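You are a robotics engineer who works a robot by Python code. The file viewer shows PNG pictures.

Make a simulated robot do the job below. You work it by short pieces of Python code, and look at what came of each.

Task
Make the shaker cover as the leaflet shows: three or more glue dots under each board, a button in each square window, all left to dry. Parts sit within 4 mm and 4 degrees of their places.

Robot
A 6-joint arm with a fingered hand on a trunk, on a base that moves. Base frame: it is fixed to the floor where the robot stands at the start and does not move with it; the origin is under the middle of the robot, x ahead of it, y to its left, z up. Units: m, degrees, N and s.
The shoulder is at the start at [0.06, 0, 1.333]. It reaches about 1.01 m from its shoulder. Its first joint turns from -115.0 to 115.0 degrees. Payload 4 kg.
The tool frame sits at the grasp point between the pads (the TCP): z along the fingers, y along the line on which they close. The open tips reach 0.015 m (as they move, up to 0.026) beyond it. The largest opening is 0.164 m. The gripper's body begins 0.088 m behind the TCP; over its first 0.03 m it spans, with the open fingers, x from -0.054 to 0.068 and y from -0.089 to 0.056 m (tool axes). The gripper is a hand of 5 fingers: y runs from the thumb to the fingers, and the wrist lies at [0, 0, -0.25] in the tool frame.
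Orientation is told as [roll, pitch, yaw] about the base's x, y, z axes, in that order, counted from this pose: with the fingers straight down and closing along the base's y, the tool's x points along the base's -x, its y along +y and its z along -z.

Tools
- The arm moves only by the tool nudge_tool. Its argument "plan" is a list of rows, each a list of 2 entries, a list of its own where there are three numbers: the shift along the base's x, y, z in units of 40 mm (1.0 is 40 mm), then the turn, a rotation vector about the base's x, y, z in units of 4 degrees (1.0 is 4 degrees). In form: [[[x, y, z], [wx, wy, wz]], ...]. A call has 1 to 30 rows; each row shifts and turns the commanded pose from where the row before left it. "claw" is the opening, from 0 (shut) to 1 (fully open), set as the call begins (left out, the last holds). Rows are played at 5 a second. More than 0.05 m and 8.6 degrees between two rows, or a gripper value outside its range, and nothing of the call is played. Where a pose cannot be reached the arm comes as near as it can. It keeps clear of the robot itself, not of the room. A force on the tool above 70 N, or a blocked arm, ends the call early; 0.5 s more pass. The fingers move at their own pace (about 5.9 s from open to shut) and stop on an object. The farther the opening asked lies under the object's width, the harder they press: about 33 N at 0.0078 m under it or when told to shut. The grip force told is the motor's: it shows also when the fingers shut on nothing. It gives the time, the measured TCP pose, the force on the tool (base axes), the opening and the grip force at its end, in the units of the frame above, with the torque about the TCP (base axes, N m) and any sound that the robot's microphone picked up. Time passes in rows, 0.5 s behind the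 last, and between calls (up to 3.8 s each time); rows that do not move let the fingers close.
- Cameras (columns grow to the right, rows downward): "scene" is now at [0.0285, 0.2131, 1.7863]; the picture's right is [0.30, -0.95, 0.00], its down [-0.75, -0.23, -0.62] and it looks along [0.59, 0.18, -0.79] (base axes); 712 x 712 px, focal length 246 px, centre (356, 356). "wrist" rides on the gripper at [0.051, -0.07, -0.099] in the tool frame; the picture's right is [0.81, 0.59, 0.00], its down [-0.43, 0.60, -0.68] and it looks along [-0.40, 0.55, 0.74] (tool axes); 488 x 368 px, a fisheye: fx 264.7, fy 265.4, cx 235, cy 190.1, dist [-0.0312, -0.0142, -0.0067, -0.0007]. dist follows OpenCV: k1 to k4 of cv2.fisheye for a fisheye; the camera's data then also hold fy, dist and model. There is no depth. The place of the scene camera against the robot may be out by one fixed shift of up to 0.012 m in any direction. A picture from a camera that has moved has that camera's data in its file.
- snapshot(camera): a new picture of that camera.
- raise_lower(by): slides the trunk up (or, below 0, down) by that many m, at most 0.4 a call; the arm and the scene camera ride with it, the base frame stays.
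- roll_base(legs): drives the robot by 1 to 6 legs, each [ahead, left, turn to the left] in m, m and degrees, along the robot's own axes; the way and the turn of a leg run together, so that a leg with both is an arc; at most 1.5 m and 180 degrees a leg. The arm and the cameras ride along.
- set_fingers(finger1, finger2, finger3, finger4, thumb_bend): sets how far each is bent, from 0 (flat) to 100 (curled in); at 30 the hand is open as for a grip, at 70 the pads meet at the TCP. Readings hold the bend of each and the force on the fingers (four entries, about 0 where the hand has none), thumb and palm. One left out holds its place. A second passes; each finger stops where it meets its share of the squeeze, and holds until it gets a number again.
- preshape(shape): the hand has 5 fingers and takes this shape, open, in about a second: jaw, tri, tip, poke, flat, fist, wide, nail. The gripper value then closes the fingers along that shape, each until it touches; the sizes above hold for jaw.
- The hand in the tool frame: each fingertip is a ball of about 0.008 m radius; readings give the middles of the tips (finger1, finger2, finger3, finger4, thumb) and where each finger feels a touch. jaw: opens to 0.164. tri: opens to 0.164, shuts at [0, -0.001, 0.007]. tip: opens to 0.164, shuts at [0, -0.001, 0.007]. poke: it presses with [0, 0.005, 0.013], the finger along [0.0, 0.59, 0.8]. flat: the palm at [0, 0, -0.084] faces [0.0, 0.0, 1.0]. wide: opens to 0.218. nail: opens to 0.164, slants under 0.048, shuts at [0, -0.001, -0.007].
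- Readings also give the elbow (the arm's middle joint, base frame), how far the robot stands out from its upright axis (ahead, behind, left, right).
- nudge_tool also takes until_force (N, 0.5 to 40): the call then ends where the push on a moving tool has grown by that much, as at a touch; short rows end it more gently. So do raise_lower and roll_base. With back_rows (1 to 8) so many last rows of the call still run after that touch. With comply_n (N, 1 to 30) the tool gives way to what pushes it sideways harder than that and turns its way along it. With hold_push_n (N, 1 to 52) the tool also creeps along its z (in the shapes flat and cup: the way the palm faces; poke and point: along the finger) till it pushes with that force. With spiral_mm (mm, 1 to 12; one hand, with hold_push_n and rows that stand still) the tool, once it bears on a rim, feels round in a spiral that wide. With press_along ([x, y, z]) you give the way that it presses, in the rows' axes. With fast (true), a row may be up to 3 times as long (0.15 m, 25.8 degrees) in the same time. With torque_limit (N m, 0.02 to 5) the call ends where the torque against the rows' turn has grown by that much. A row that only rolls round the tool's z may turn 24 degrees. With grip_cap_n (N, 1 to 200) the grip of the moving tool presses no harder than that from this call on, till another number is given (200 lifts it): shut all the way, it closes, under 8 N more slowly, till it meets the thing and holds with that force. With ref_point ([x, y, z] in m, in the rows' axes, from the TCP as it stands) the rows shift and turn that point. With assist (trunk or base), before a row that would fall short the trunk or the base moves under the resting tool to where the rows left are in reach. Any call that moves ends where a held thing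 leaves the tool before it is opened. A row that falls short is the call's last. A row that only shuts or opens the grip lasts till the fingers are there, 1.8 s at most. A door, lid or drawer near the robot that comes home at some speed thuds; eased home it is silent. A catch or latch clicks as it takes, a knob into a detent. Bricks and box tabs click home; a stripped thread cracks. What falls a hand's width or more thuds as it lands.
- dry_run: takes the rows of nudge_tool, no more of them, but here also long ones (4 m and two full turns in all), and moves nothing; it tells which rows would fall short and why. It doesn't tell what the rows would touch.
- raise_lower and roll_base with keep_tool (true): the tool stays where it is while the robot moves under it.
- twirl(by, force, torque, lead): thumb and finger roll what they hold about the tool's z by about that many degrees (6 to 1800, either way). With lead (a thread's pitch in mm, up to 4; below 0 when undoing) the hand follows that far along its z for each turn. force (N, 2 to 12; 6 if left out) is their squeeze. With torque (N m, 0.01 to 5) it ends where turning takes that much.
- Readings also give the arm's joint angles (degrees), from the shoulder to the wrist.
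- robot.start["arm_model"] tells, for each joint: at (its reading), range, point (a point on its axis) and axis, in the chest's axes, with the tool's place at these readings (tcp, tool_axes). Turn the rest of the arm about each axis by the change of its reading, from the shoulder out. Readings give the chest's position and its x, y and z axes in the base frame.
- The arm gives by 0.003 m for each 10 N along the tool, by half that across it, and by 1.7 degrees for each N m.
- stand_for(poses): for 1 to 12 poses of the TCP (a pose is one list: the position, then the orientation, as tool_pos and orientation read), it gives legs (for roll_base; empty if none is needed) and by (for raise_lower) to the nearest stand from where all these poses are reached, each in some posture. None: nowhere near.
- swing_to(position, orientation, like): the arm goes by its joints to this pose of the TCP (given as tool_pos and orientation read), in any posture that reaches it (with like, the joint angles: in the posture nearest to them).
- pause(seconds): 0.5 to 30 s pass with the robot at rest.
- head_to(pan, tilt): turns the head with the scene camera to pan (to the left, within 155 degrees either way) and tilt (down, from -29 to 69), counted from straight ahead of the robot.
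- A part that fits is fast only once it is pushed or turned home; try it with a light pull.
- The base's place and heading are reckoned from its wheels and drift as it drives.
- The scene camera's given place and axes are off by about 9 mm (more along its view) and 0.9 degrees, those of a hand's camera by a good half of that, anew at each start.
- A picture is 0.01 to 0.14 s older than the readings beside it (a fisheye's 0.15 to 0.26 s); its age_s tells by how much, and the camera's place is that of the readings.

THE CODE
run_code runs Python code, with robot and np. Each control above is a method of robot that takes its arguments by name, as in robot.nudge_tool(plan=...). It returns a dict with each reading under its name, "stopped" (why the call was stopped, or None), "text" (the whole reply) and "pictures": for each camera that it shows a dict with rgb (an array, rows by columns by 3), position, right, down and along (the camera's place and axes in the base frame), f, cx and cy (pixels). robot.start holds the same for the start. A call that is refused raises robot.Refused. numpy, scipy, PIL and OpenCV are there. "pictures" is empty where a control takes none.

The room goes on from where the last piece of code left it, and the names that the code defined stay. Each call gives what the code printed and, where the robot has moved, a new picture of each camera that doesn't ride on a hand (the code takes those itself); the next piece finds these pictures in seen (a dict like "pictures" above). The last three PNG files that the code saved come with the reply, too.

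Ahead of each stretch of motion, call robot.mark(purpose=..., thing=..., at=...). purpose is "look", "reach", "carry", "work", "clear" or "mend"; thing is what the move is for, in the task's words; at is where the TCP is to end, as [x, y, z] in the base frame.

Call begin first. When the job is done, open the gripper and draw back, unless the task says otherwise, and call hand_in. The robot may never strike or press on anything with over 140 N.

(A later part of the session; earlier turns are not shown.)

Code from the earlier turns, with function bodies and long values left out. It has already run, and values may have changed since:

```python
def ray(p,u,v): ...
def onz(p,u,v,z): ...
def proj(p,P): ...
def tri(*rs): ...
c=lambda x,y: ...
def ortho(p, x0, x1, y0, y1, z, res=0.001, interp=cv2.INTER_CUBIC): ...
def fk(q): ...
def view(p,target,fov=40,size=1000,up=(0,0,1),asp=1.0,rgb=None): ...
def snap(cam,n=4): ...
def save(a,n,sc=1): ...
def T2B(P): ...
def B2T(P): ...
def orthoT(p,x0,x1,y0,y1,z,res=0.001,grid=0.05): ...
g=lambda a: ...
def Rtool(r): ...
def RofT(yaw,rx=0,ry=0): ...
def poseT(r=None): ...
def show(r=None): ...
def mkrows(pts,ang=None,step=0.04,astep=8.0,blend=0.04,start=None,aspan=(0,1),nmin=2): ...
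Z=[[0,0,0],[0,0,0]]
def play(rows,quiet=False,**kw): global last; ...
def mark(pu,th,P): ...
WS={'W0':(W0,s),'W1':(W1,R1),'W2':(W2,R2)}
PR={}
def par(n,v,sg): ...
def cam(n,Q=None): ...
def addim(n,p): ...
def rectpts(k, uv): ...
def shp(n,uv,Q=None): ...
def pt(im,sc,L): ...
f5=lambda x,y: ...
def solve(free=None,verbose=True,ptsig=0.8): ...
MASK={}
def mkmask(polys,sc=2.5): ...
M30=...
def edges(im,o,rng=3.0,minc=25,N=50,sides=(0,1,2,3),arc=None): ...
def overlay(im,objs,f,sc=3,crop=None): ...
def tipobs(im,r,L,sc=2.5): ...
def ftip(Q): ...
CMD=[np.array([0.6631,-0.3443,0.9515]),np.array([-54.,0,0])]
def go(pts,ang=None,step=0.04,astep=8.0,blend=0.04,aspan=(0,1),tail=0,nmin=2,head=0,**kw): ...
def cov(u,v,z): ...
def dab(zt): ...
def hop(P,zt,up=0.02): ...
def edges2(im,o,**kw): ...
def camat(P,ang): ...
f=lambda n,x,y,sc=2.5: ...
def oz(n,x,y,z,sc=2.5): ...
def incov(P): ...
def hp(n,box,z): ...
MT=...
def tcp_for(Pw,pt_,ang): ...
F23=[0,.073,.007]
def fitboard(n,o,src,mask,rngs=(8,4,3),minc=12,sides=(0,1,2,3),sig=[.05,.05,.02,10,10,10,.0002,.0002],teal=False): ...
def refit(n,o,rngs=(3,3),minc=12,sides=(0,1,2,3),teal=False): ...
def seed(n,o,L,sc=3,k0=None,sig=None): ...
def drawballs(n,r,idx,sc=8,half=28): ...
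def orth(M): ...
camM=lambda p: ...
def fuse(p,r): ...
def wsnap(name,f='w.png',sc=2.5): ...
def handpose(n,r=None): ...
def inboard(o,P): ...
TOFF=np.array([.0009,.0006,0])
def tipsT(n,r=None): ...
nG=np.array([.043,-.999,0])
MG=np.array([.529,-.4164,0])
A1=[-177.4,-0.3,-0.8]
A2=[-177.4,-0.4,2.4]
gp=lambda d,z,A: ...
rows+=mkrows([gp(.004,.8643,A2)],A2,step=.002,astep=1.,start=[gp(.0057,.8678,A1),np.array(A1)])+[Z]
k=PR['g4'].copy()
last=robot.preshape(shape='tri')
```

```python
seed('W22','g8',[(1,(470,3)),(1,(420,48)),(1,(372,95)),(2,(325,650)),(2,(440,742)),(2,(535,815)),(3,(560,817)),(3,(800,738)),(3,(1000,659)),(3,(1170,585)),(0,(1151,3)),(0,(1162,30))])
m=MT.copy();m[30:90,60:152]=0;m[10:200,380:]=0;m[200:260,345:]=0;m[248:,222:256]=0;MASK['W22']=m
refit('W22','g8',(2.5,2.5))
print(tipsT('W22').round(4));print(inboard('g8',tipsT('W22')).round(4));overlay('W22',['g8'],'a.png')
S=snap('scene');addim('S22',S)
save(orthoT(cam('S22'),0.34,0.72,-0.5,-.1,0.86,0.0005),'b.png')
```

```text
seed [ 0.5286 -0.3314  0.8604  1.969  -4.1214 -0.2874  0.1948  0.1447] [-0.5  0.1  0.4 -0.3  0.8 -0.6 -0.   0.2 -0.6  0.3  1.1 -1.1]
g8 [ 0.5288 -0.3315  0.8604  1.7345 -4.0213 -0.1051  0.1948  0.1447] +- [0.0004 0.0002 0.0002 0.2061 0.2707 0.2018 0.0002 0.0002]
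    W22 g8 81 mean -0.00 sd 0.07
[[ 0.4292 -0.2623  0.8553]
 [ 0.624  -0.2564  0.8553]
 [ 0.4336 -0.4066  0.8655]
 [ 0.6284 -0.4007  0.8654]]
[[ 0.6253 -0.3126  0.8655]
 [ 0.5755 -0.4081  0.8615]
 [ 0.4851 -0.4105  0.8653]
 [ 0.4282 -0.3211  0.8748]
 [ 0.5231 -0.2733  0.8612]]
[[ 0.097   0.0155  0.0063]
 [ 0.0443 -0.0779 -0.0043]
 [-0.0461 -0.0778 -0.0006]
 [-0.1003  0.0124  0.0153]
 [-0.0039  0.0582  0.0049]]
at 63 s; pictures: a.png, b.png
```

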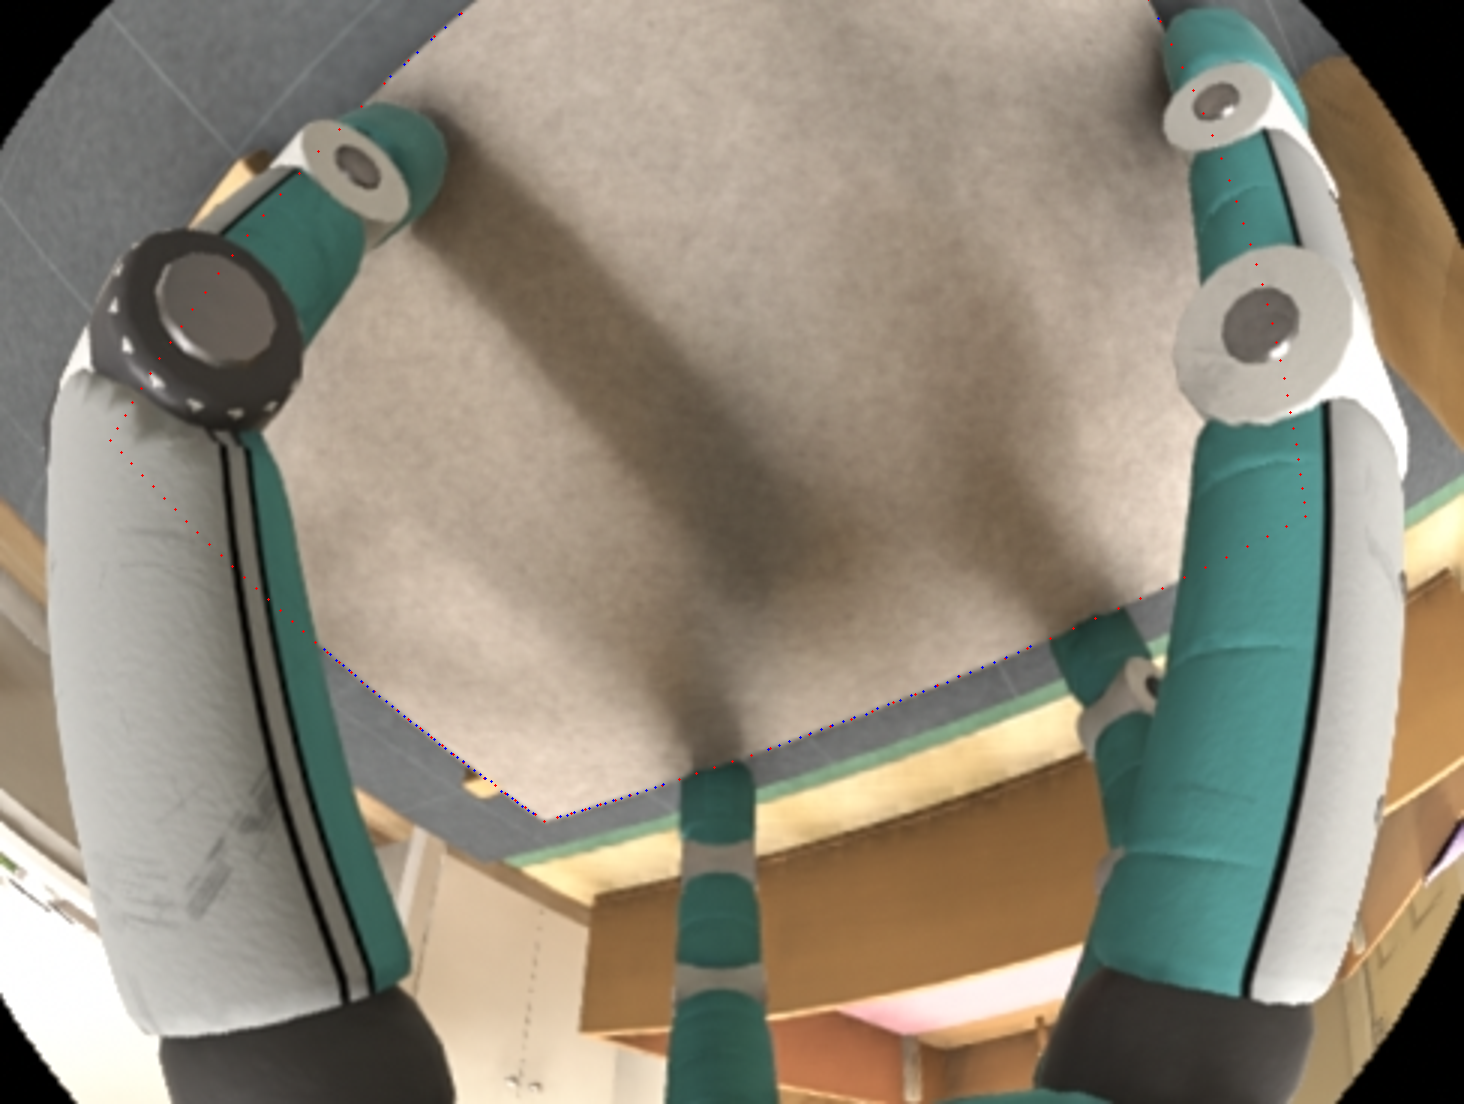

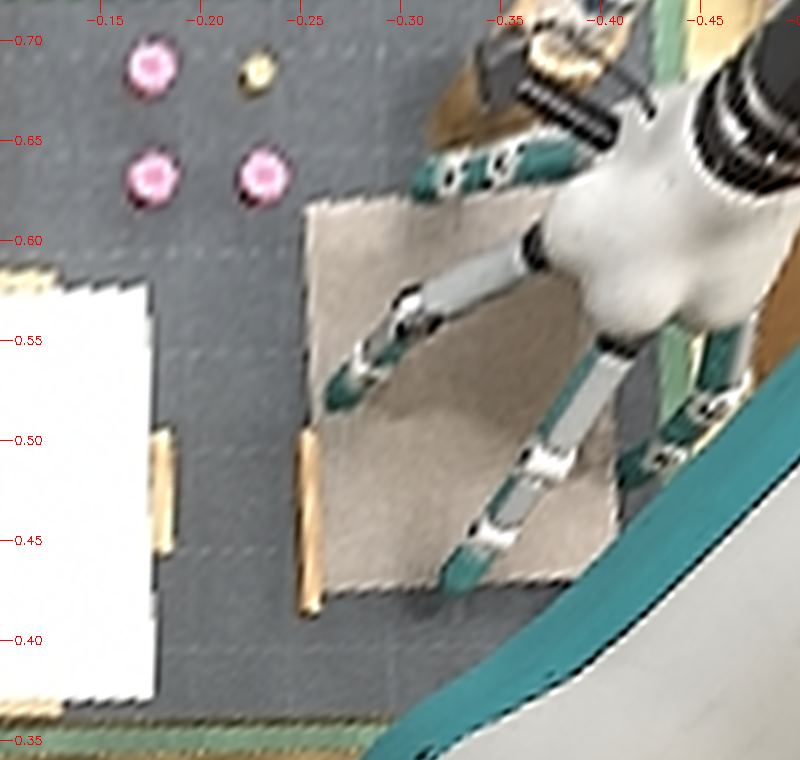

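```python
X,e=tri(f('W15',598,620),f('W17',632,706));print(B2T(X),e)
print([oz('W15',x,y,.851).round(4) for x,y in[(598,620),(800,535),(1000,425)]])
X,e=tri(f('W15',625,727),f('W17',640,838));print(B2T(X),e)
print([oz('W20',x,y,.851,3).round(4) for x,y in[(595,902),(1000,783)]],[oz('W4',x,y,.851).round(4) for x,y in[(182,50),(205,220)]])
for z in(.89,.9,.91):print(z,oz('W4',85,150,z).round(4),oz('W15',800,663,z).round(4),oz('W3',122,150,z).round(4))
```

```text
[ 0.38862349 -0.48469709  0.85075784] [0.010374199772361915, 0.010374199772361786]
[array([ 0.377 , -0.4846,  0.851 ]), array([ 0.4752, -0.4867,  0.851 ]), array([ 0.5687, -0.482 ,  0.851 ])]
[ 0.37997371 -0.5102468   0.89518195] [0.005713619981247525, 0.005713619981247751]
[array([ 0.3791, -0.4881,  0.851 ]), array([ 0.5362, -0.48  ,  0.851 ])] [array([ 0.5697, -0.4852,  0.851 ]), array([ 0.6391, -0.4877,  0.851 ])]
0.89 [ 0.5913 -0.5062  0.89  ] [ 0.4555 -0.5152  0.89  ] [ 0.4653 -0.5113  0.89  ]
0.9 [ 0.5904 -0.4968  0.9   ] [ 0.4603 -0.4978  0.9   ] [ 0.4641 -0.5028  0.9   ]
0.91 [ 0.5895 -0.4875  0.91  ] [ 0.465  -0.4805  0.91  ] [ 0.4628 -0.4943  0.91  ]
at 63 s; pictures: none, as the robot has not moved
```

```python
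P=CMD[0]+[0.001,-0.048,0]
mark('mend','grey board',P)
go([P],step=.005,until_force=9,tail=2);print(last['fingertips'])
W23=wsnap('W23',sc=3);addim('W23',W23)
```

```text
t 64.7 P [ 0.5279 -0.3668  0.872 ] ang [-177.1    0.4    2.1] F [-0.1, 0.4, 2.5] M [0.17, -0.1, 0.05] open 0.1332 gf 6.0 ff [1.5, 0.1, 0.0, 0.0, 1.3, 0.1] bend [25.0, 41.0, 40.0, 27.0, 36.0] stop stopped in row 6: the held thing left the tool; the commanded pose is now the measured one
   ['touch: [[0.0913, -0.0307, 0.0114], -, -, -, [0.0053, -0.0734, 0.0157]]', "joints allow a turn about the tool's z of: [120.0, -220.0]", 'stopped in row 6: the held thing left the tool; the commanded pose is now the measured one']
[[0.0906, -0.0313, 0.0036], [0.0389, 0.0548, 0.0087], [-0.0393, 0.0547, 0.0068], [-0.0898, -0.0288, 0.0047], [-0.0006, -0.0694, 0.0075]]
at 65 s; pictures: scene, w.png
```

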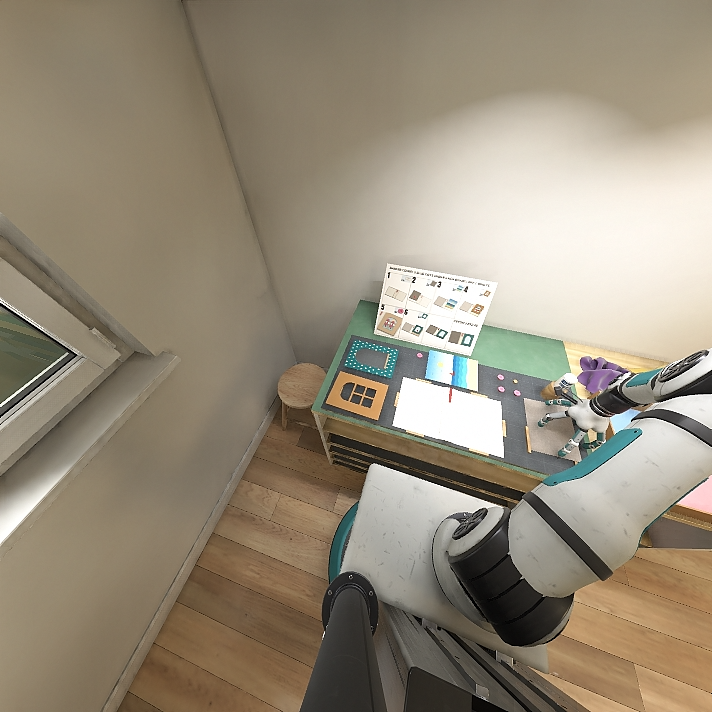

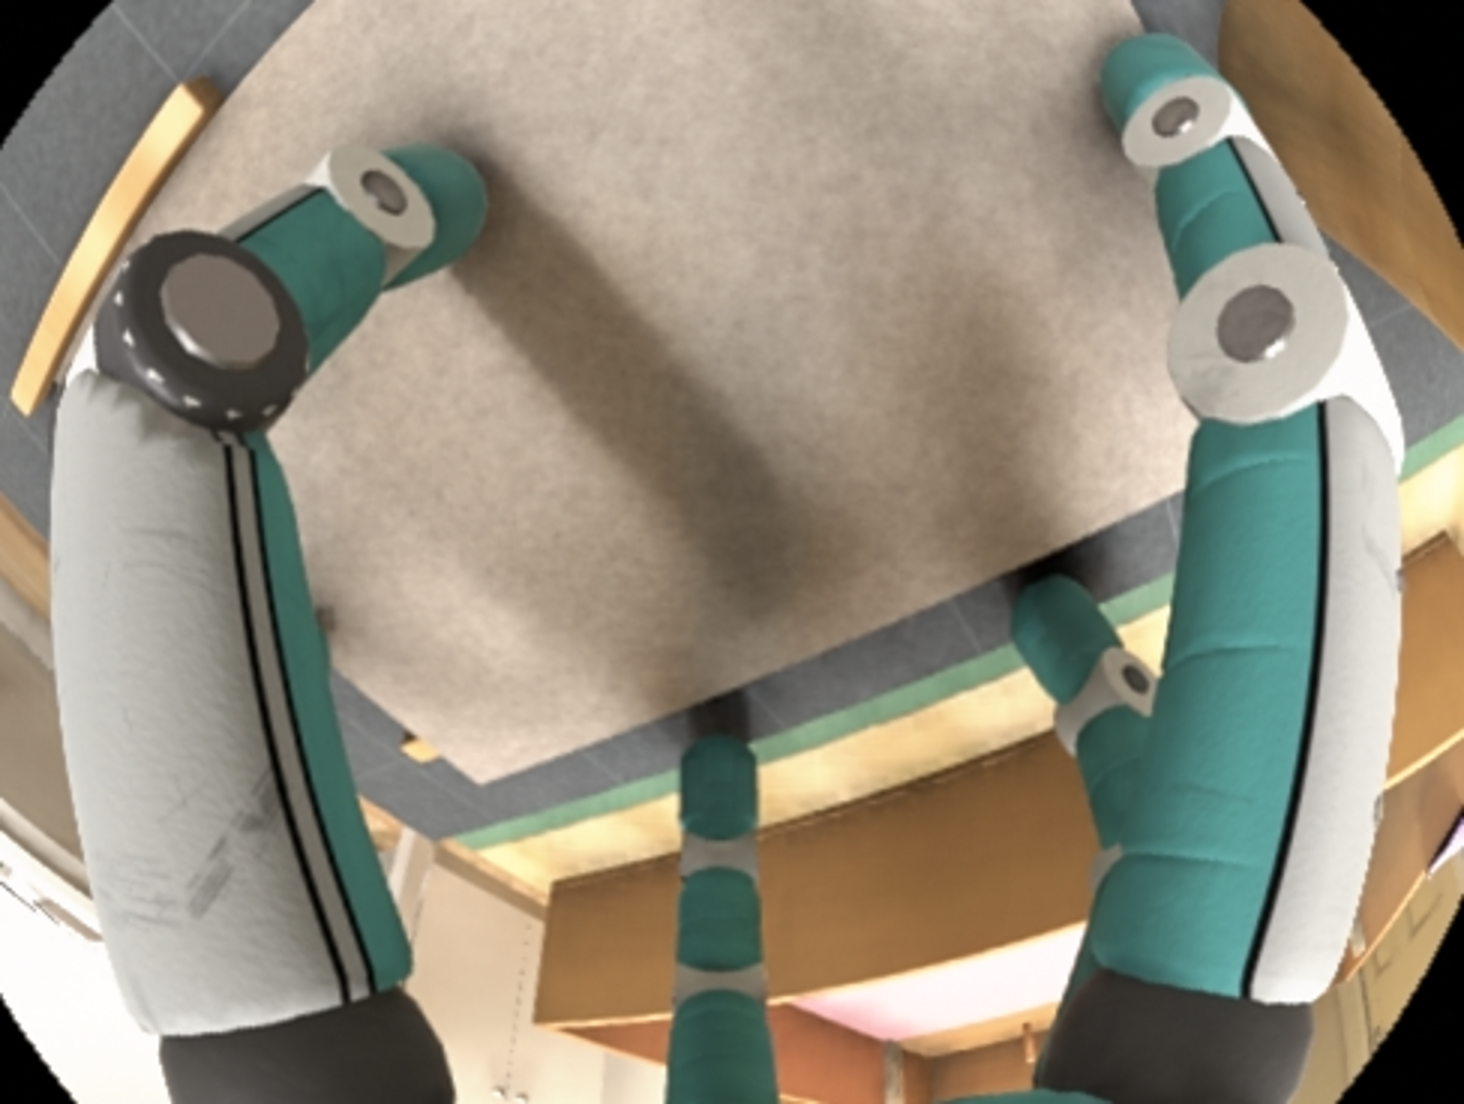

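```python
m=MT.copy();m[30:125,70:170]=0;m[10:200,365:]=0;m[186:260,333:]=0;m[240:,222:256]=0;m[3:30,73:110]=1;MASK['W23']=m
par('g9',PR['g8'].copy(),[.05,.05,.02,10,10,10,.0002,.0002])
seed('W23','g9',[(1,(311,3)),(1,(270,52)),(1,(228,100)),(2,(340,676)),(2,(400,720)),(2,(475,778)),(3,(500,781)),(3,(800,660)),(3,(1000,574)),(3,(1175,494)),(0,(1131,3)),(0,(1143,28))])
refit('W23','g9',(2.5,2.5))
print(tipsT('W23').round(4));print(inboard('g9',tipsT('W23')).round(4))
P,M=handpose('W23');print(inboard('g9',P+np.array([[0.0913,-0.0307,0.0114],[0.0053,-0.0734,0.0157]])@M.T).round(4))
P,M=handpose('W22');print(inboard('g8',P+np.array([[0.0996,-0.0313,0.0077],[0.0448,0.0558,0.0061],[-0.0452,0.0549,0.0088],[0.0036,-0.0801,0.0147]])@M.T).round(4))
```

```text
seed [ 0.5263 -0.3322  0.861   1.6661 -1.6546  0.4466  0.1949  0.1447] [-1.1  1.2  0.  -0.7  0.9 -0.6  0.8 -1.4 -0.6  1.1  0.4 -0.3]
g9 [ 0.5268 -0.3308  0.86    1.2672 -3.3935  0.45    0.1948  0.1447] +- [0.0005 0.0005 0.0003 0.2678 0.6216 0.2825 0.0002 0.0002]
    W23 g9 85 mean -0.02 sd 0.10
[[ 0.4278 -0.2607  0.8566]
 [ 0.6226 -0.2565  0.8548]
 [ 0.4311 -0.4051  0.8651]
 [ 0.6259 -0.4009  0.8633]]
[[ 0.617  -0.3318  0.8653]
 [ 0.5695 -0.4204  0.8614]
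 [ 0.4915 -0.4242  0.8661]
 [ 0.437  -0.3434  0.8708]
 [ 0.5239 -0.2983  0.8651]]
[[ 0.09   -0.0033  0.006 ]
 [ 0.0407 -0.0904 -0.0035]
 [-0.0374 -0.0928  0.0004]
 [-0.0902 -0.0112  0.0093]
 [-0.0023  0.0322  0.007 ]]
[[ 0.0896 -0.0028 -0.0018]
 [ 0.0024  0.0375 -0.001 ]]
[[ 0.0961  0.0162 -0.0013]
 [ 0.0425 -0.0716 -0.003 ]
 [-0.0476 -0.0719 -0.0017]
 [-0.0008  0.0639 -0.0008]]
at 65 s; pictures: none, as the robot has not moved
```

```python
TOFF=np.array([.0009,.0008,-.001])
THU=np.array([0,-.09,.007])+TOFF;F23=np.array([0,.073,.007])+TOFF
CMD[1]=poseT()[1]
A=[-178.5,-1.0,0]
Pa=tcp_for([.527,-.2495,.872],THU,A);Pb=tcp_for([.527,-.2495,.8595],THU,A)
mark('mend','grey board',Pb+[0,-.05,0])
go([CMD[0]+[0,0,.014],Pa+[0,0,.006],Pa],A,step=.008,blend=.005,claw=1.0,tail=1)
print(last['fingertips'])
go([Pb],A,step=.002,until_force=2.0)
last=robot.pause(seconds=.5);show()
MTRI=MT&M30
fitboard('W24','g10',PR['g8'],MTRI,rngs=(5,3,3))
print(tipsT('W24').round(4));print(inboard('g10',tipsT('W24')[[1,2,4]]).round(4));overlay('W24',['g10'],'a.png')
```

```text
t 66.7 P [ 0.5282 -0.3391  0.8763] ang [-178.2   -1.5   -0. ] F [1.0, 0.4, -0.1] M [0.01, 0.05, 0.0] open 0.1641 gf 0.1 ff [0.0, 0.0, 0.1, 0.0, 0.0, 0.0] bend [0.0, 30.0, 30.0, 0.0, 30.0] stop None
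   ["joints allow a turn about the tool's z of: [110.0, -220.0]"]
[[0.1134, -0.0373, -0.0114], [0.0522, 0.0731, 0.0067], [-0.0527, 0.073, 0.0064], [-0.1133, -0.0358, -0.0106], [-0.0001, -0.0902, 0.0069]]
t 69.5 P [ 0.5283 -0.3381  0.867 ] ang [-178.7   -0.9   -0.1] F [-0.1, -0.5, 2.6] M [0.22, 0.05, 0.02] open 0.1641 gf 0.0 ff [0.0, 0.1, 0.1, 0.1, 2.6, 0.0] bend [0.0, 30.0, 30.0, 0.0, 30.0] stop stopped in row 9: the force on the tool changed by as much as was asked; the commanded pose now lies on the row's line, as far along as the tool got
   ['touch: [-, -, -, -, [-0.0009, -0.0904, 0.0129]]', "joints allow a turn about the tool's z of: [110.0, -220.0]", "stopped in row 9: the force on the tool changed by as much as was asked; the commanded pose now lies on the row's line, as far along as the tool got"]
t 70.1 P [ 0.5282 -0.3384  0.8671] ang [-178.7   -0.9   -0. ] F [-0.8, -0.9, 1.0] M [0.12, 0.08, 0.05] open 0.1638 gf 0.1 ff [0.1, 0.1, 0.1, 0.0, 1.6, 0.1] bend [0.0, 30.0, 30.0, 0.0, 30.0] stop None
   ['mean force: [-0.3, -0.52, 1.9]', 'touch: [-, -, -, -, [0.0006, -0.0903, 0.0138]]']
g10 [ 0.5278 -0.3308  0.8603  1.3946 -3.7763 -0.1001  0.1948  0.1447] +- [0.0003 0.0002 0.0003 0.1859 0.3439 0.1761 0.0002 0.0002]
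    W24 g10 83 mean -0.00 sd 0.08
[[ 0.4287 -0.261   0.8555]
 [ 0.6234 -0.2563  0.8555]
 [ 0.4322 -0.4054  0.865 ]
 [ 0.627  -0.4006  0.8651]]
[[ 0.6417 -0.2993  0.8793]
 [ 0.5831 -0.4113  0.8631]
 [ 0.4782 -0.4137  0.8634]
 [ 0.4151 -0.306   0.8785]
 [ 0.527  -0.2493  0.8601]]
[[ 0.0533 -0.0818 -0.0025]
 [-0.0516 -0.0816 -0.0022]
 [ 0.0012  0.0813  0.0052]]
at 70 s; pictures: scene, a.png
```

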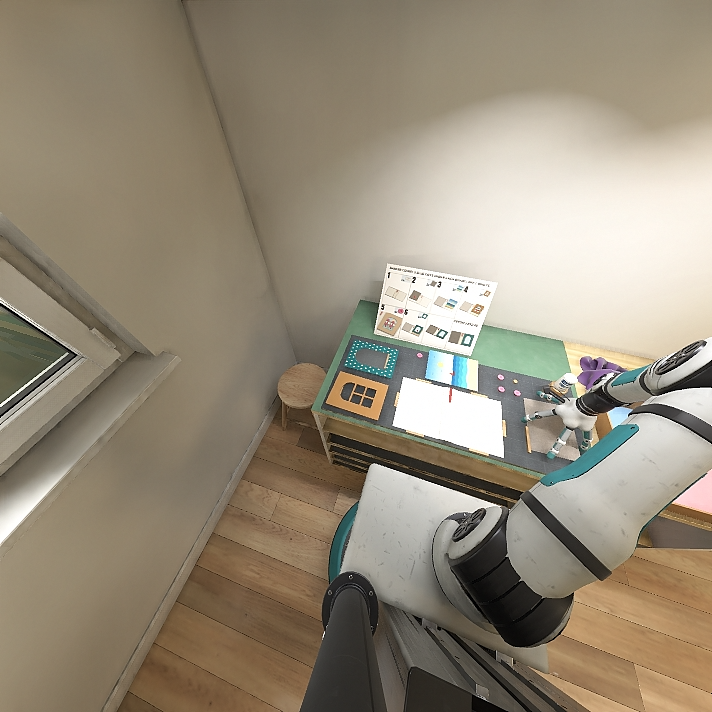

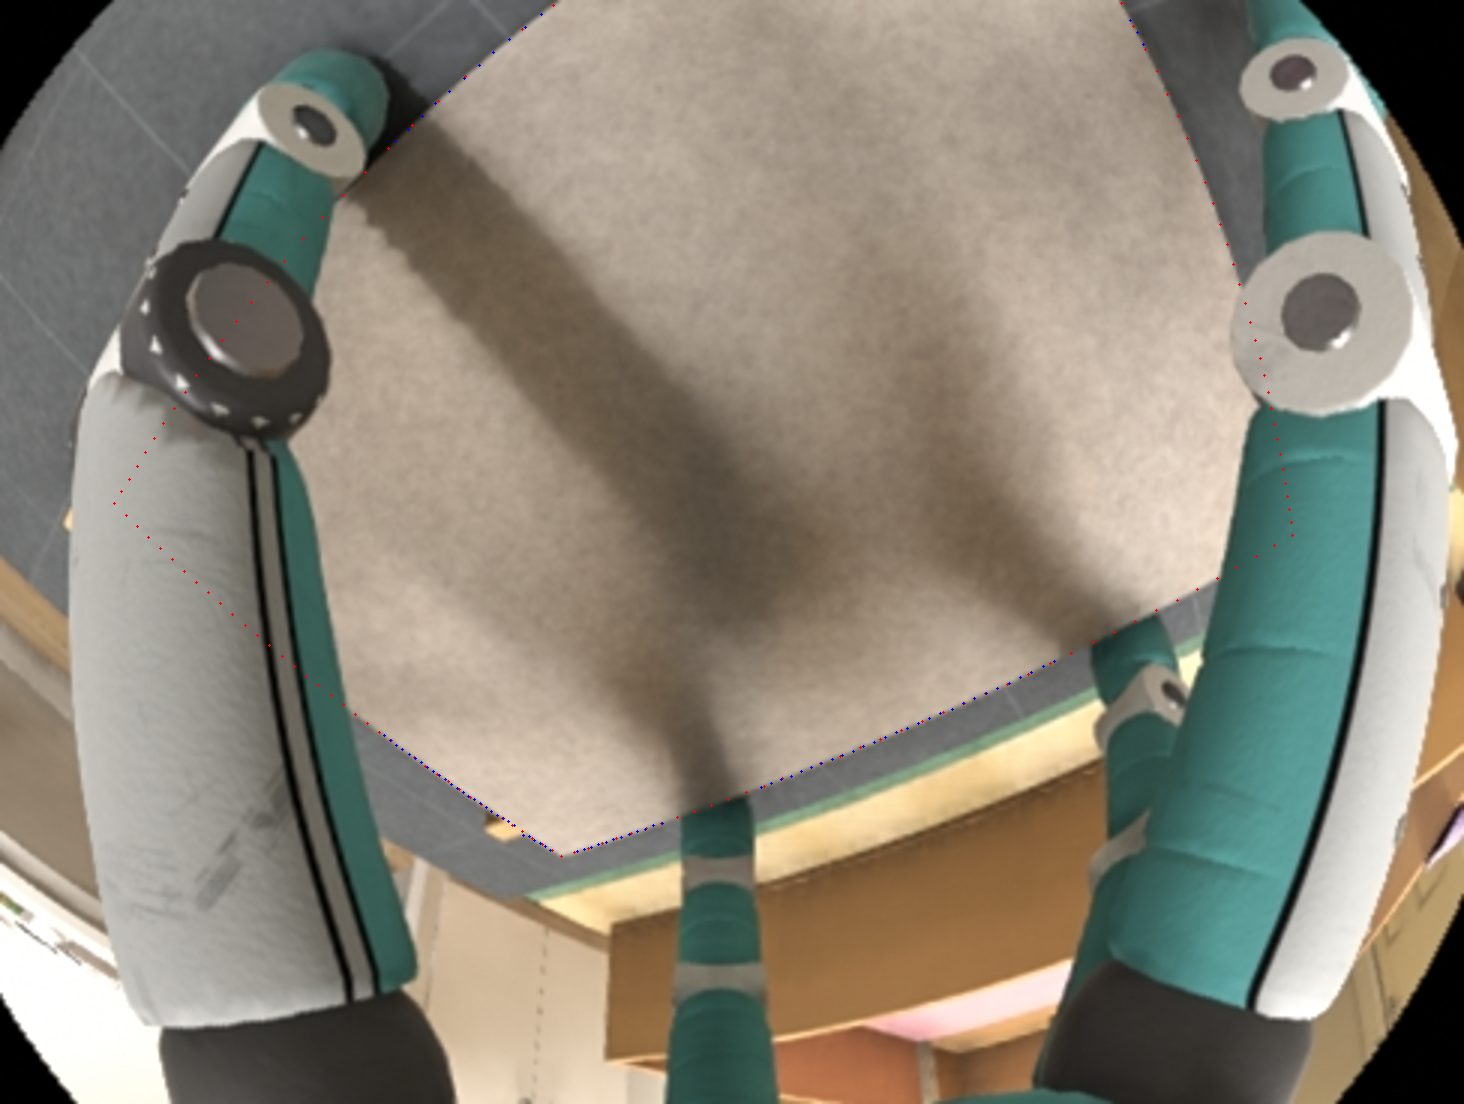

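```python
P=CMD[0].copy()
go([P+[0,-.002,.0014],P+[.0005,-.051,.0014]],step=.005,blend=.001,until_force=6)
last=robot.set_fingers(thumb_bend=22);show();print(last['fingertips'])
k=PR['g10'].copy();k[1]-=.048;k[2]=.862;k[4]=0;k[5]=3.8
fitboard('W25','g11',k,MT&MTRI,rngs=(6,4,3))
print(tipsT('W25').round(4));print(inboard('g11',tipsT('W25')[[1,2,4]]).round(4));overlay('W25',['g11'],'a.png')
```

```text
t 72.4 P [ 0.5272 -0.3643  0.8686] ang [-177.6   -1.2   -0.1] F [-3.6, 3.7, 2.1] M [0.14, -0.03, 0.48] open 0.1638 gf 0.1 ff [3.8, 0.0, 0.0, 0.0, 1.4, 0.1] bend [0.0, 30.0, 30.0, 0.0, 30.0] stop stopped in row 9: the force on the tool changed by as much as was asked; the commanded pose now lies on the row's line, as far along as the tool got
   ['touch: [[0.1167, -0.0337, -0.0099], -, -, -, [0.0001, -0.0861, 0.0136]]', "joints allow a turn about the tool's z of: [120.0, -220.0]", "stopped in row 9: the force on the tool changed by as much as was asked; the commanded pose now lies on the row's line, as far along as the tool got"]
t 73.7 P [ 0.5279 -0.3655  0.8669] ang [-177.8   -1.2   -0.1] F [-3.3, 0.8, 1.0] M [0.06, -0.15, 0.38] open 0.1114 gf 1.6 ff [3.6, 0.1, 0.0, 0.0, 0.0, 0.0] bend [5.0, 30.0, 30.0, 0.0, 26.0] stop None
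   ['mean force: [-3.97, 1.78, 1.44]', 'touch: [[0.1175, -0.0347, -0.0076], -, -, -, -]']
[[0.1102, -0.0388, -0.0087], [0.0522, 0.0731, 0.0067], [-0.0527, 0.073, 0.0064], [-0.1133, -0.0358, -0.0106], [0.0004, -0.0984, 0.0024]]
g11 [ 0.524  -0.3829  0.8639 -0.4521 -0.2451  0.7714  0.1948  0.1447] +- [0.0254 0.027  0.0147 7.0928 4.8616 4.2155 0.0002 0.0002]
    W25 g11 55 mean 0.00 sd 0.08
[[ 0.4272 -0.3097  0.8649]
 [ 0.622  -0.3113  0.8622]
 [ 0.426  -0.4544  0.8655]
 [ 0.6208 -0.456   0.8629]]
[[ 0.6375 -0.3236  0.8765]
 [ 0.5839 -0.438   0.8634]
 [ 0.4791 -0.442   0.8635]
 [ 0.4143 -0.3354  0.8781]
 [ 0.5255 -0.2686  0.8639]]
[[ 0.0604 -0.0547  0.0001]
 [-0.0444 -0.0595 -0.0012]
 [ 0.0006  0.1142  0.0006]]
at 74 s; pictures: scene, a.png
```

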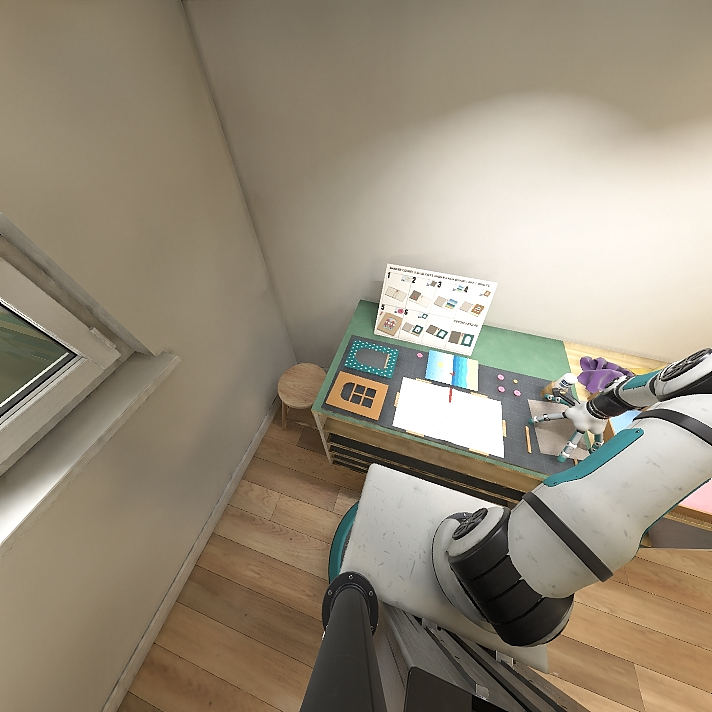

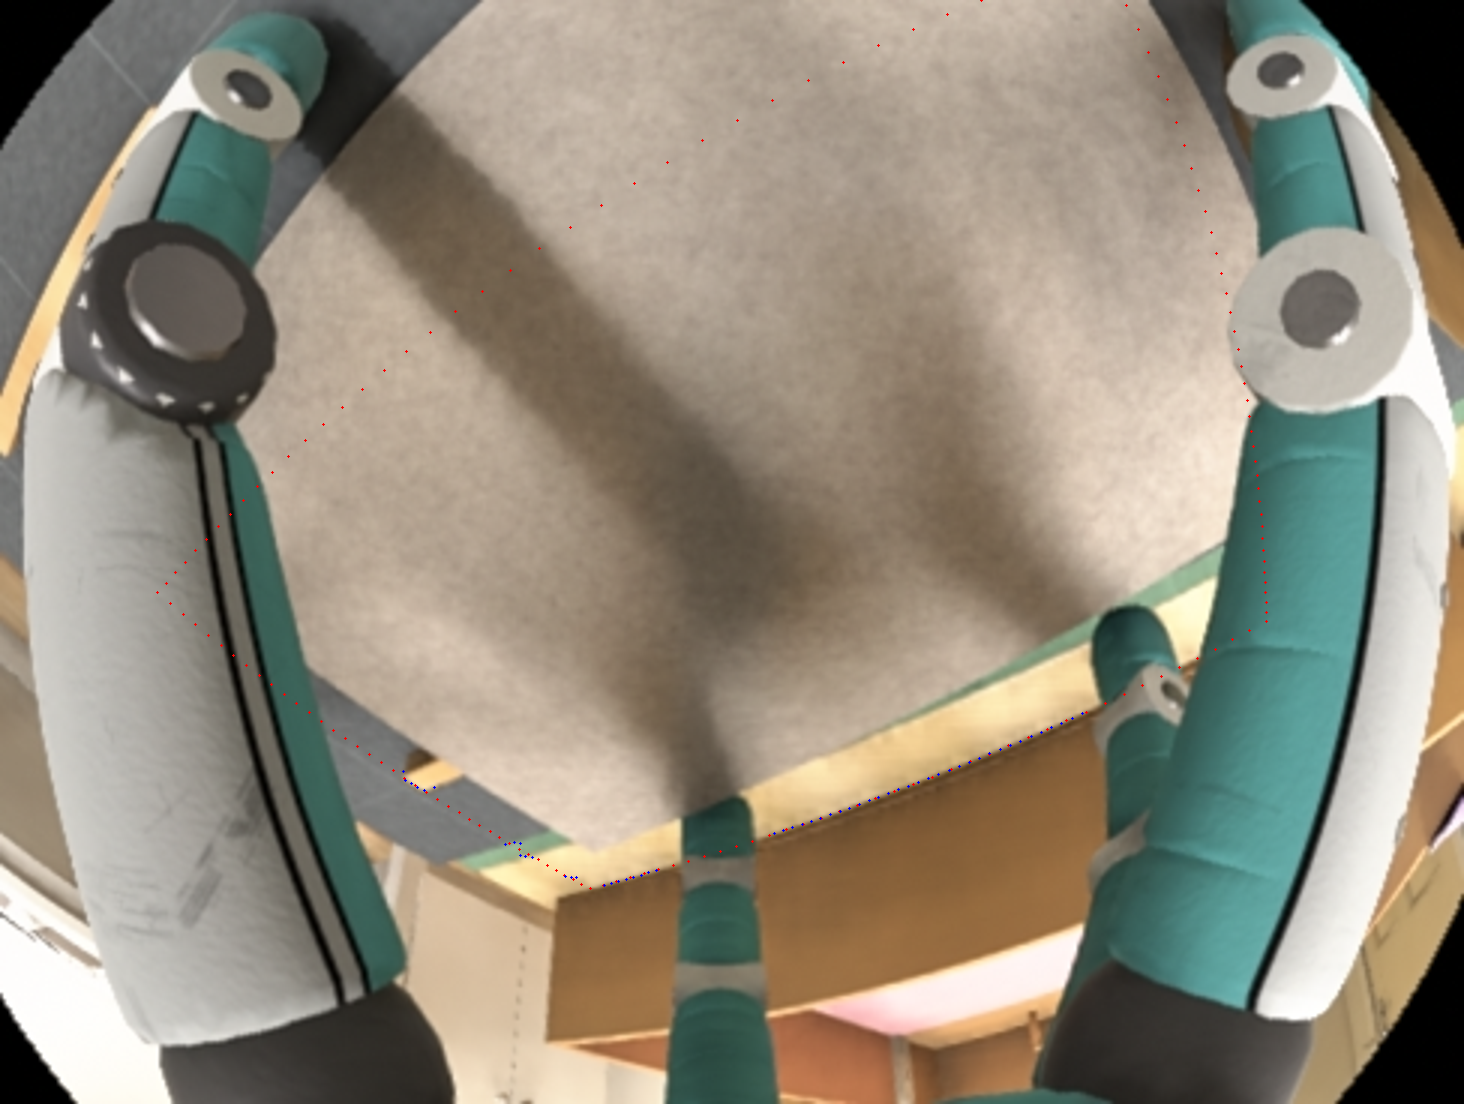

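```python
k=PR['g10'].copy();k[1]-=.022;par('g11',k,[.05,.05,.02,10,10,10,.0002,.0002])
seed('W25','g11',[(1,(476,3)),(1,(398,86)),(1,(325,175)),(1,(262,260)),(2,(312,670)),(2,(410,738)),(2,(540,820)),(3,(760,786)),(3,(950,692)),(3,(1090,615)),(3,(1220,545)),(0,(1151,3)),(0,(1205,105)),(0,(1248,200))])
refit('W25','g11',(2,2))
print(inboard('g11',tipsT('W25')).round(4));overlay('W25',['g11'],'a.png')
print([oz('W25',x,y,.8615,3).round(4) for x,y in[(402,775),(423,792),(463,773)]])
S=snap('scene');addim('S25',S)
save(np.hstack([orthoT(cam(n),0.34,0.76,-0.5,-.15,0.86,0.0005) for n in('S16','S25')]),'b.png')
```

```text
seed [ 0.5329 -0.3532  0.8612  6.7091 -3.4509 -0.3548  0.1949  0.1447] [-1.1  0.1  0.9  0.3  0.4  0.1 -0.7  1.2 -1.  -2.2  1.9  1.3 -0.7 -0.6]
g11 [ 0.5331 -0.3528  0.861   6.1698 -3.9633 -0.1454  0.1948  0.1447] +- [0.0004 0.0002 0.0003 0.1995 0.3058 0.2104 0.0002 0.0002]
    W25 g11 70 mean 0.02 sd 0.16
[[ 0.4285 -0.2915  0.8564]
 [ 0.6222 -0.2706  0.8555]
 [ 0.444  -0.435   0.8664]
 [ 0.6377 -0.4141  0.8655]]
[[ 0.1068  0.0167  0.0173]
 [ 0.0414 -0.0901 -0.0035]
 [-0.0633 -0.0829 -0.0034]
 [-0.1164  0.0289  0.0186]
 [ 0.0014  0.0841  0.0088]]
[array([ 0.4215, -0.3861,  0.8615]), array([ 0.42  , -0.3945,  0.8615]), array([ 0.4371, -0.3934,  0.8615])]
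at 74 s; pictures: a.png, b.png
```

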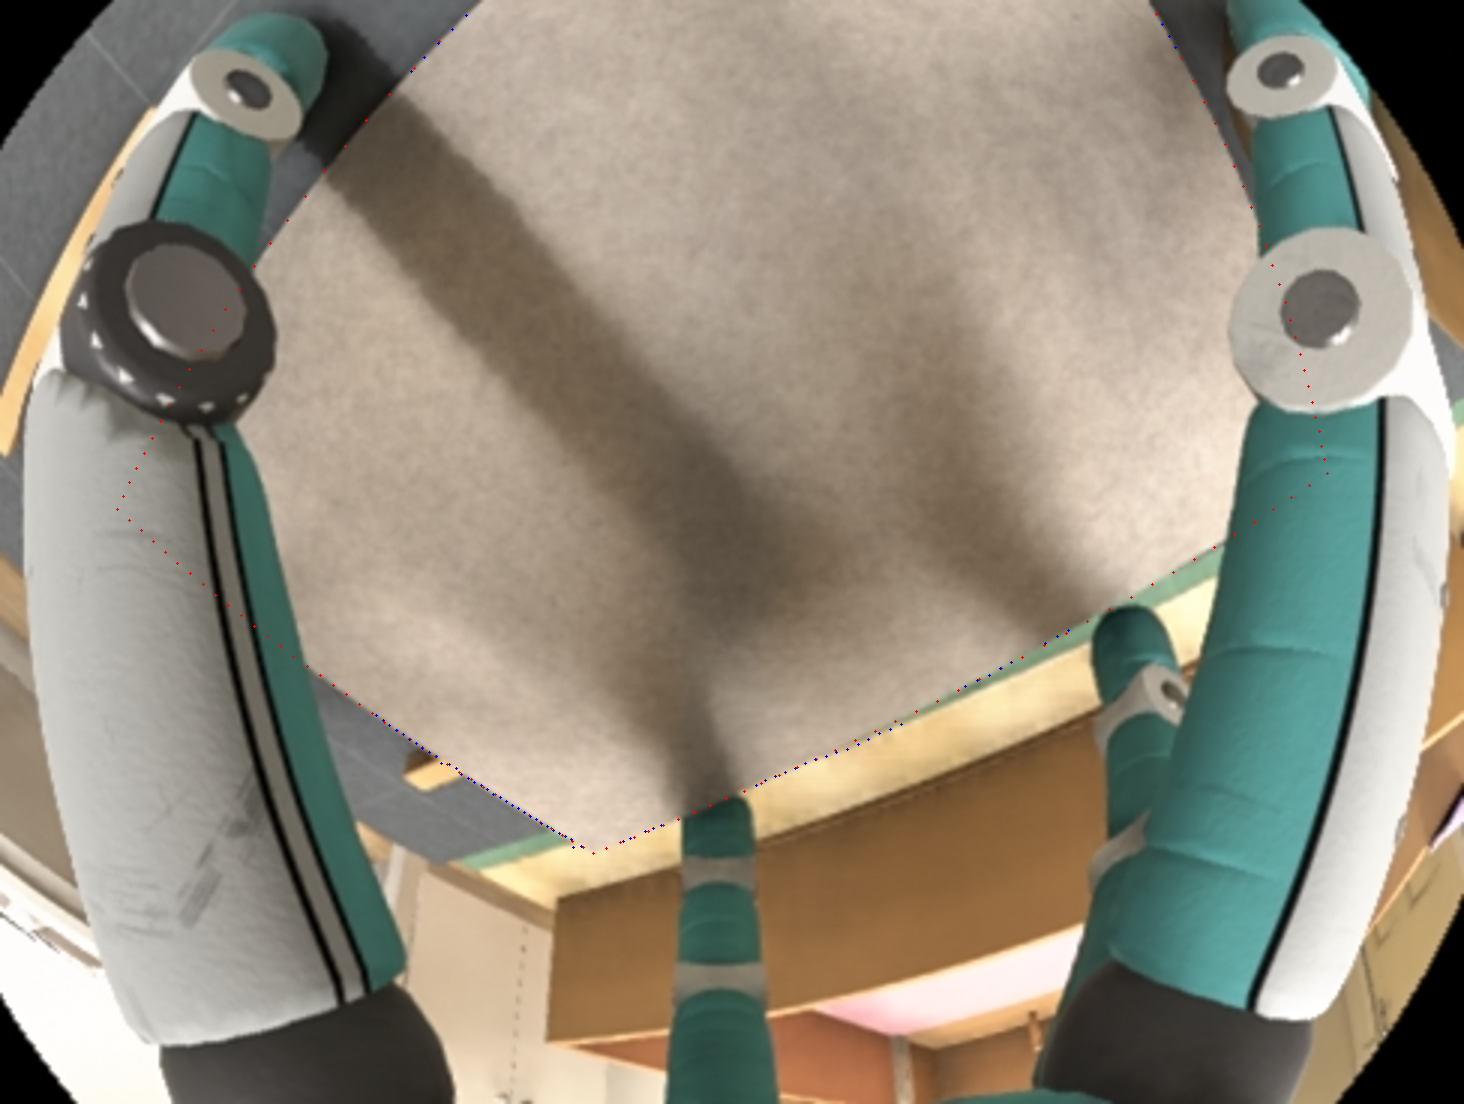

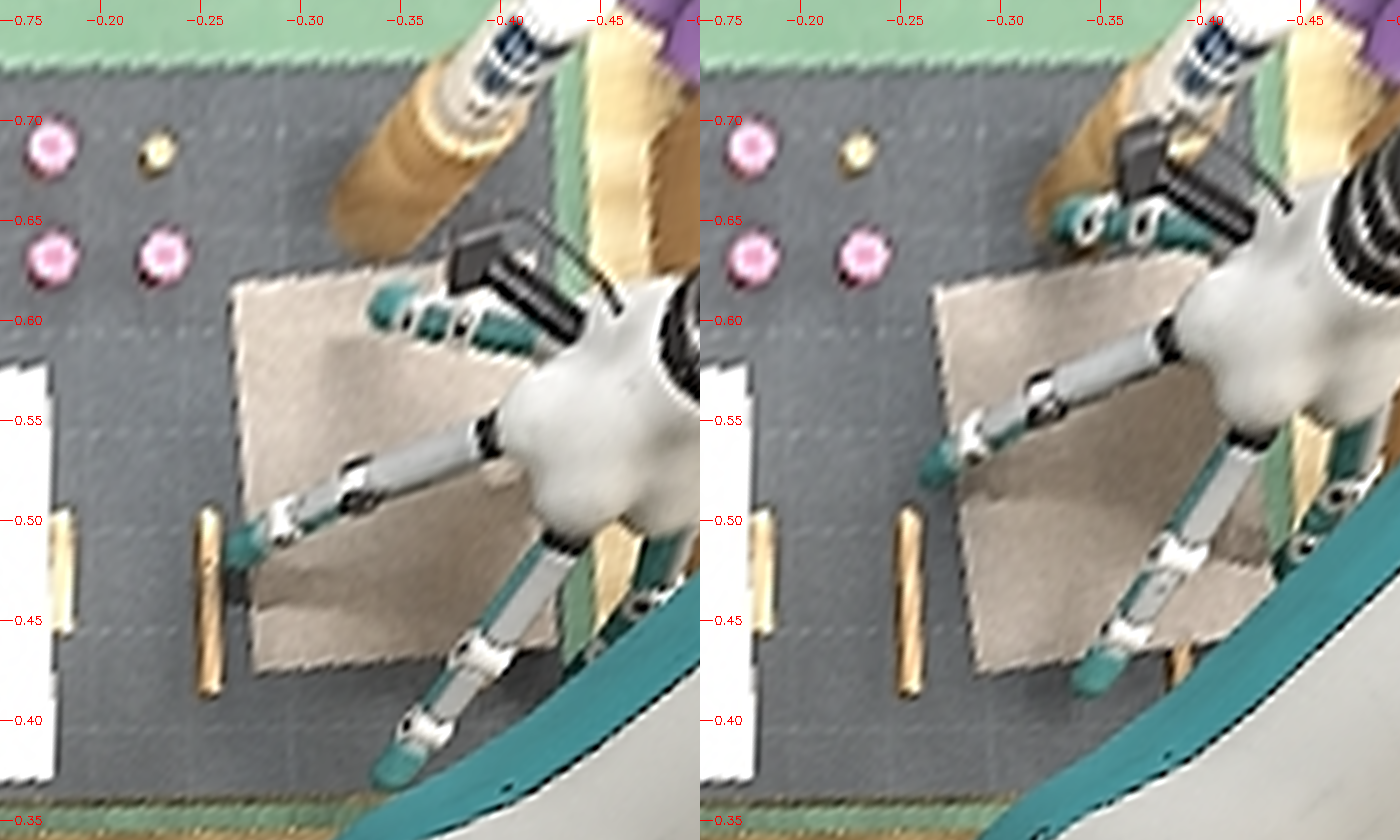

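```python
CMD[:]=[poseT()[0]+[.0005,0,0],np.array([-178.4,-1.1,0])]
k=PR['g11'];ya=np.radians(k[3]);eu=np.array([np.cos(ya),np.sin(ya),0]);ev=np.array([-np.sin(ya),np.cos(ya),0])
MG=shp('g11',(-.0243/.1948,-.5))[0]*[1,1,0];nG=-ev
def AB(a,b): v=a*eu+b*ev;return [-180+k[3],v[0],v[1]]
A1=AB(-.8,0);A2=AB(-.5,3.0)
Q0=gp(.0115,.8673,A1);Q1=gp(.0068,.8673,A1);Q2=gp(.0055,.8640,A2)
mark('mend','grey board',Q2)
rows=mkrows([CMD[0]+[-.004,0,.004],Q0],A1,step=.008,astep=1.5,blend=.003,start=CMD)
rows+=mkrows([Q1],A1,step=.003,start=[Q0,np.array(A1)])
rows+=mkrows([Q2],A2,step=.002,astep=1.,start=[Q1,np.array(A1)])
play(rows);CMD[:]=[Q2,np.array(A2)]
last=robot.preshape(shape='tri');show()
k=PR['g11'].copy();k[1]+=.002;k[2]=.8618;k[4]=-.8;k[5]=3.4
fitboard('W26','g12',k,MTRI,rngs=(4,3,2.5))
print(tipsT('W26').round(4));print(inboard('g12',tipsT('W26')[[1,2,4]]).round(4));overlay('W26',['g12'],'a.png')
```

```text
t 76.3 P [ 0.5088 -0.3598  0.8708] ang [-174.3   -1.     2.8] F [-0.2, 0.2, 0.3] M [-0.04, 0.03, 0.0] open 0.114 gf 0.2 ff [0.1, 0.1, 0.0, 0.1, 0.0, 0.1] bend [0.0, 30.0, 30.0, 0.0, 25.0] stop None
   ["joints allow a turn about the tool's z of: [120.0, -220.0]"]
t 77.2 P [ 0.5087 -0.36    0.8707] ang [-174.4   -0.9    2.7] F [-0.1, 0.2, -0.4] M [0.01, 0.0, 0.0] open 0.1641 gf 0.0 ff [0.1, 0.0, 0.1, 0.1, 0.1, 0.1] bend [0.0, 30.0, 30.0, 0.0, 30.0] stop None
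g12 [ 0.5297 -0.3507  0.8638  5.5336 -3.1802 -2.6801  0.1948  0.1447] +- [0.0016 0.0002 0.0005 0.5886 0.4457 0.5517 0.0002 0.0002]
    W26 g12 90 mean 0.01 sd 0.10
[[ 0.4259 -0.2883  0.8555]
 [ 0.6197 -0.2693  0.8635]
 [ 0.4397 -0.4321  0.8642]
 [ 0.6334 -0.4131  0.8722]]
[[ 0.619  -0.3134  0.8759]
 [ 0.5688 -0.4287  0.8633]
 [ 0.4645 -0.4389  0.8687]
 [ 0.3944 -0.3363  0.8873]
 [ 0.5016 -0.273   0.8637]]
[[ 0.0313 -0.0812 -0.0067]
 [-0.0732 -0.0817  0.003 ]
 [-0.0204  0.0799  0.0054]]
at 77 s; pictures: scene, a.png
```

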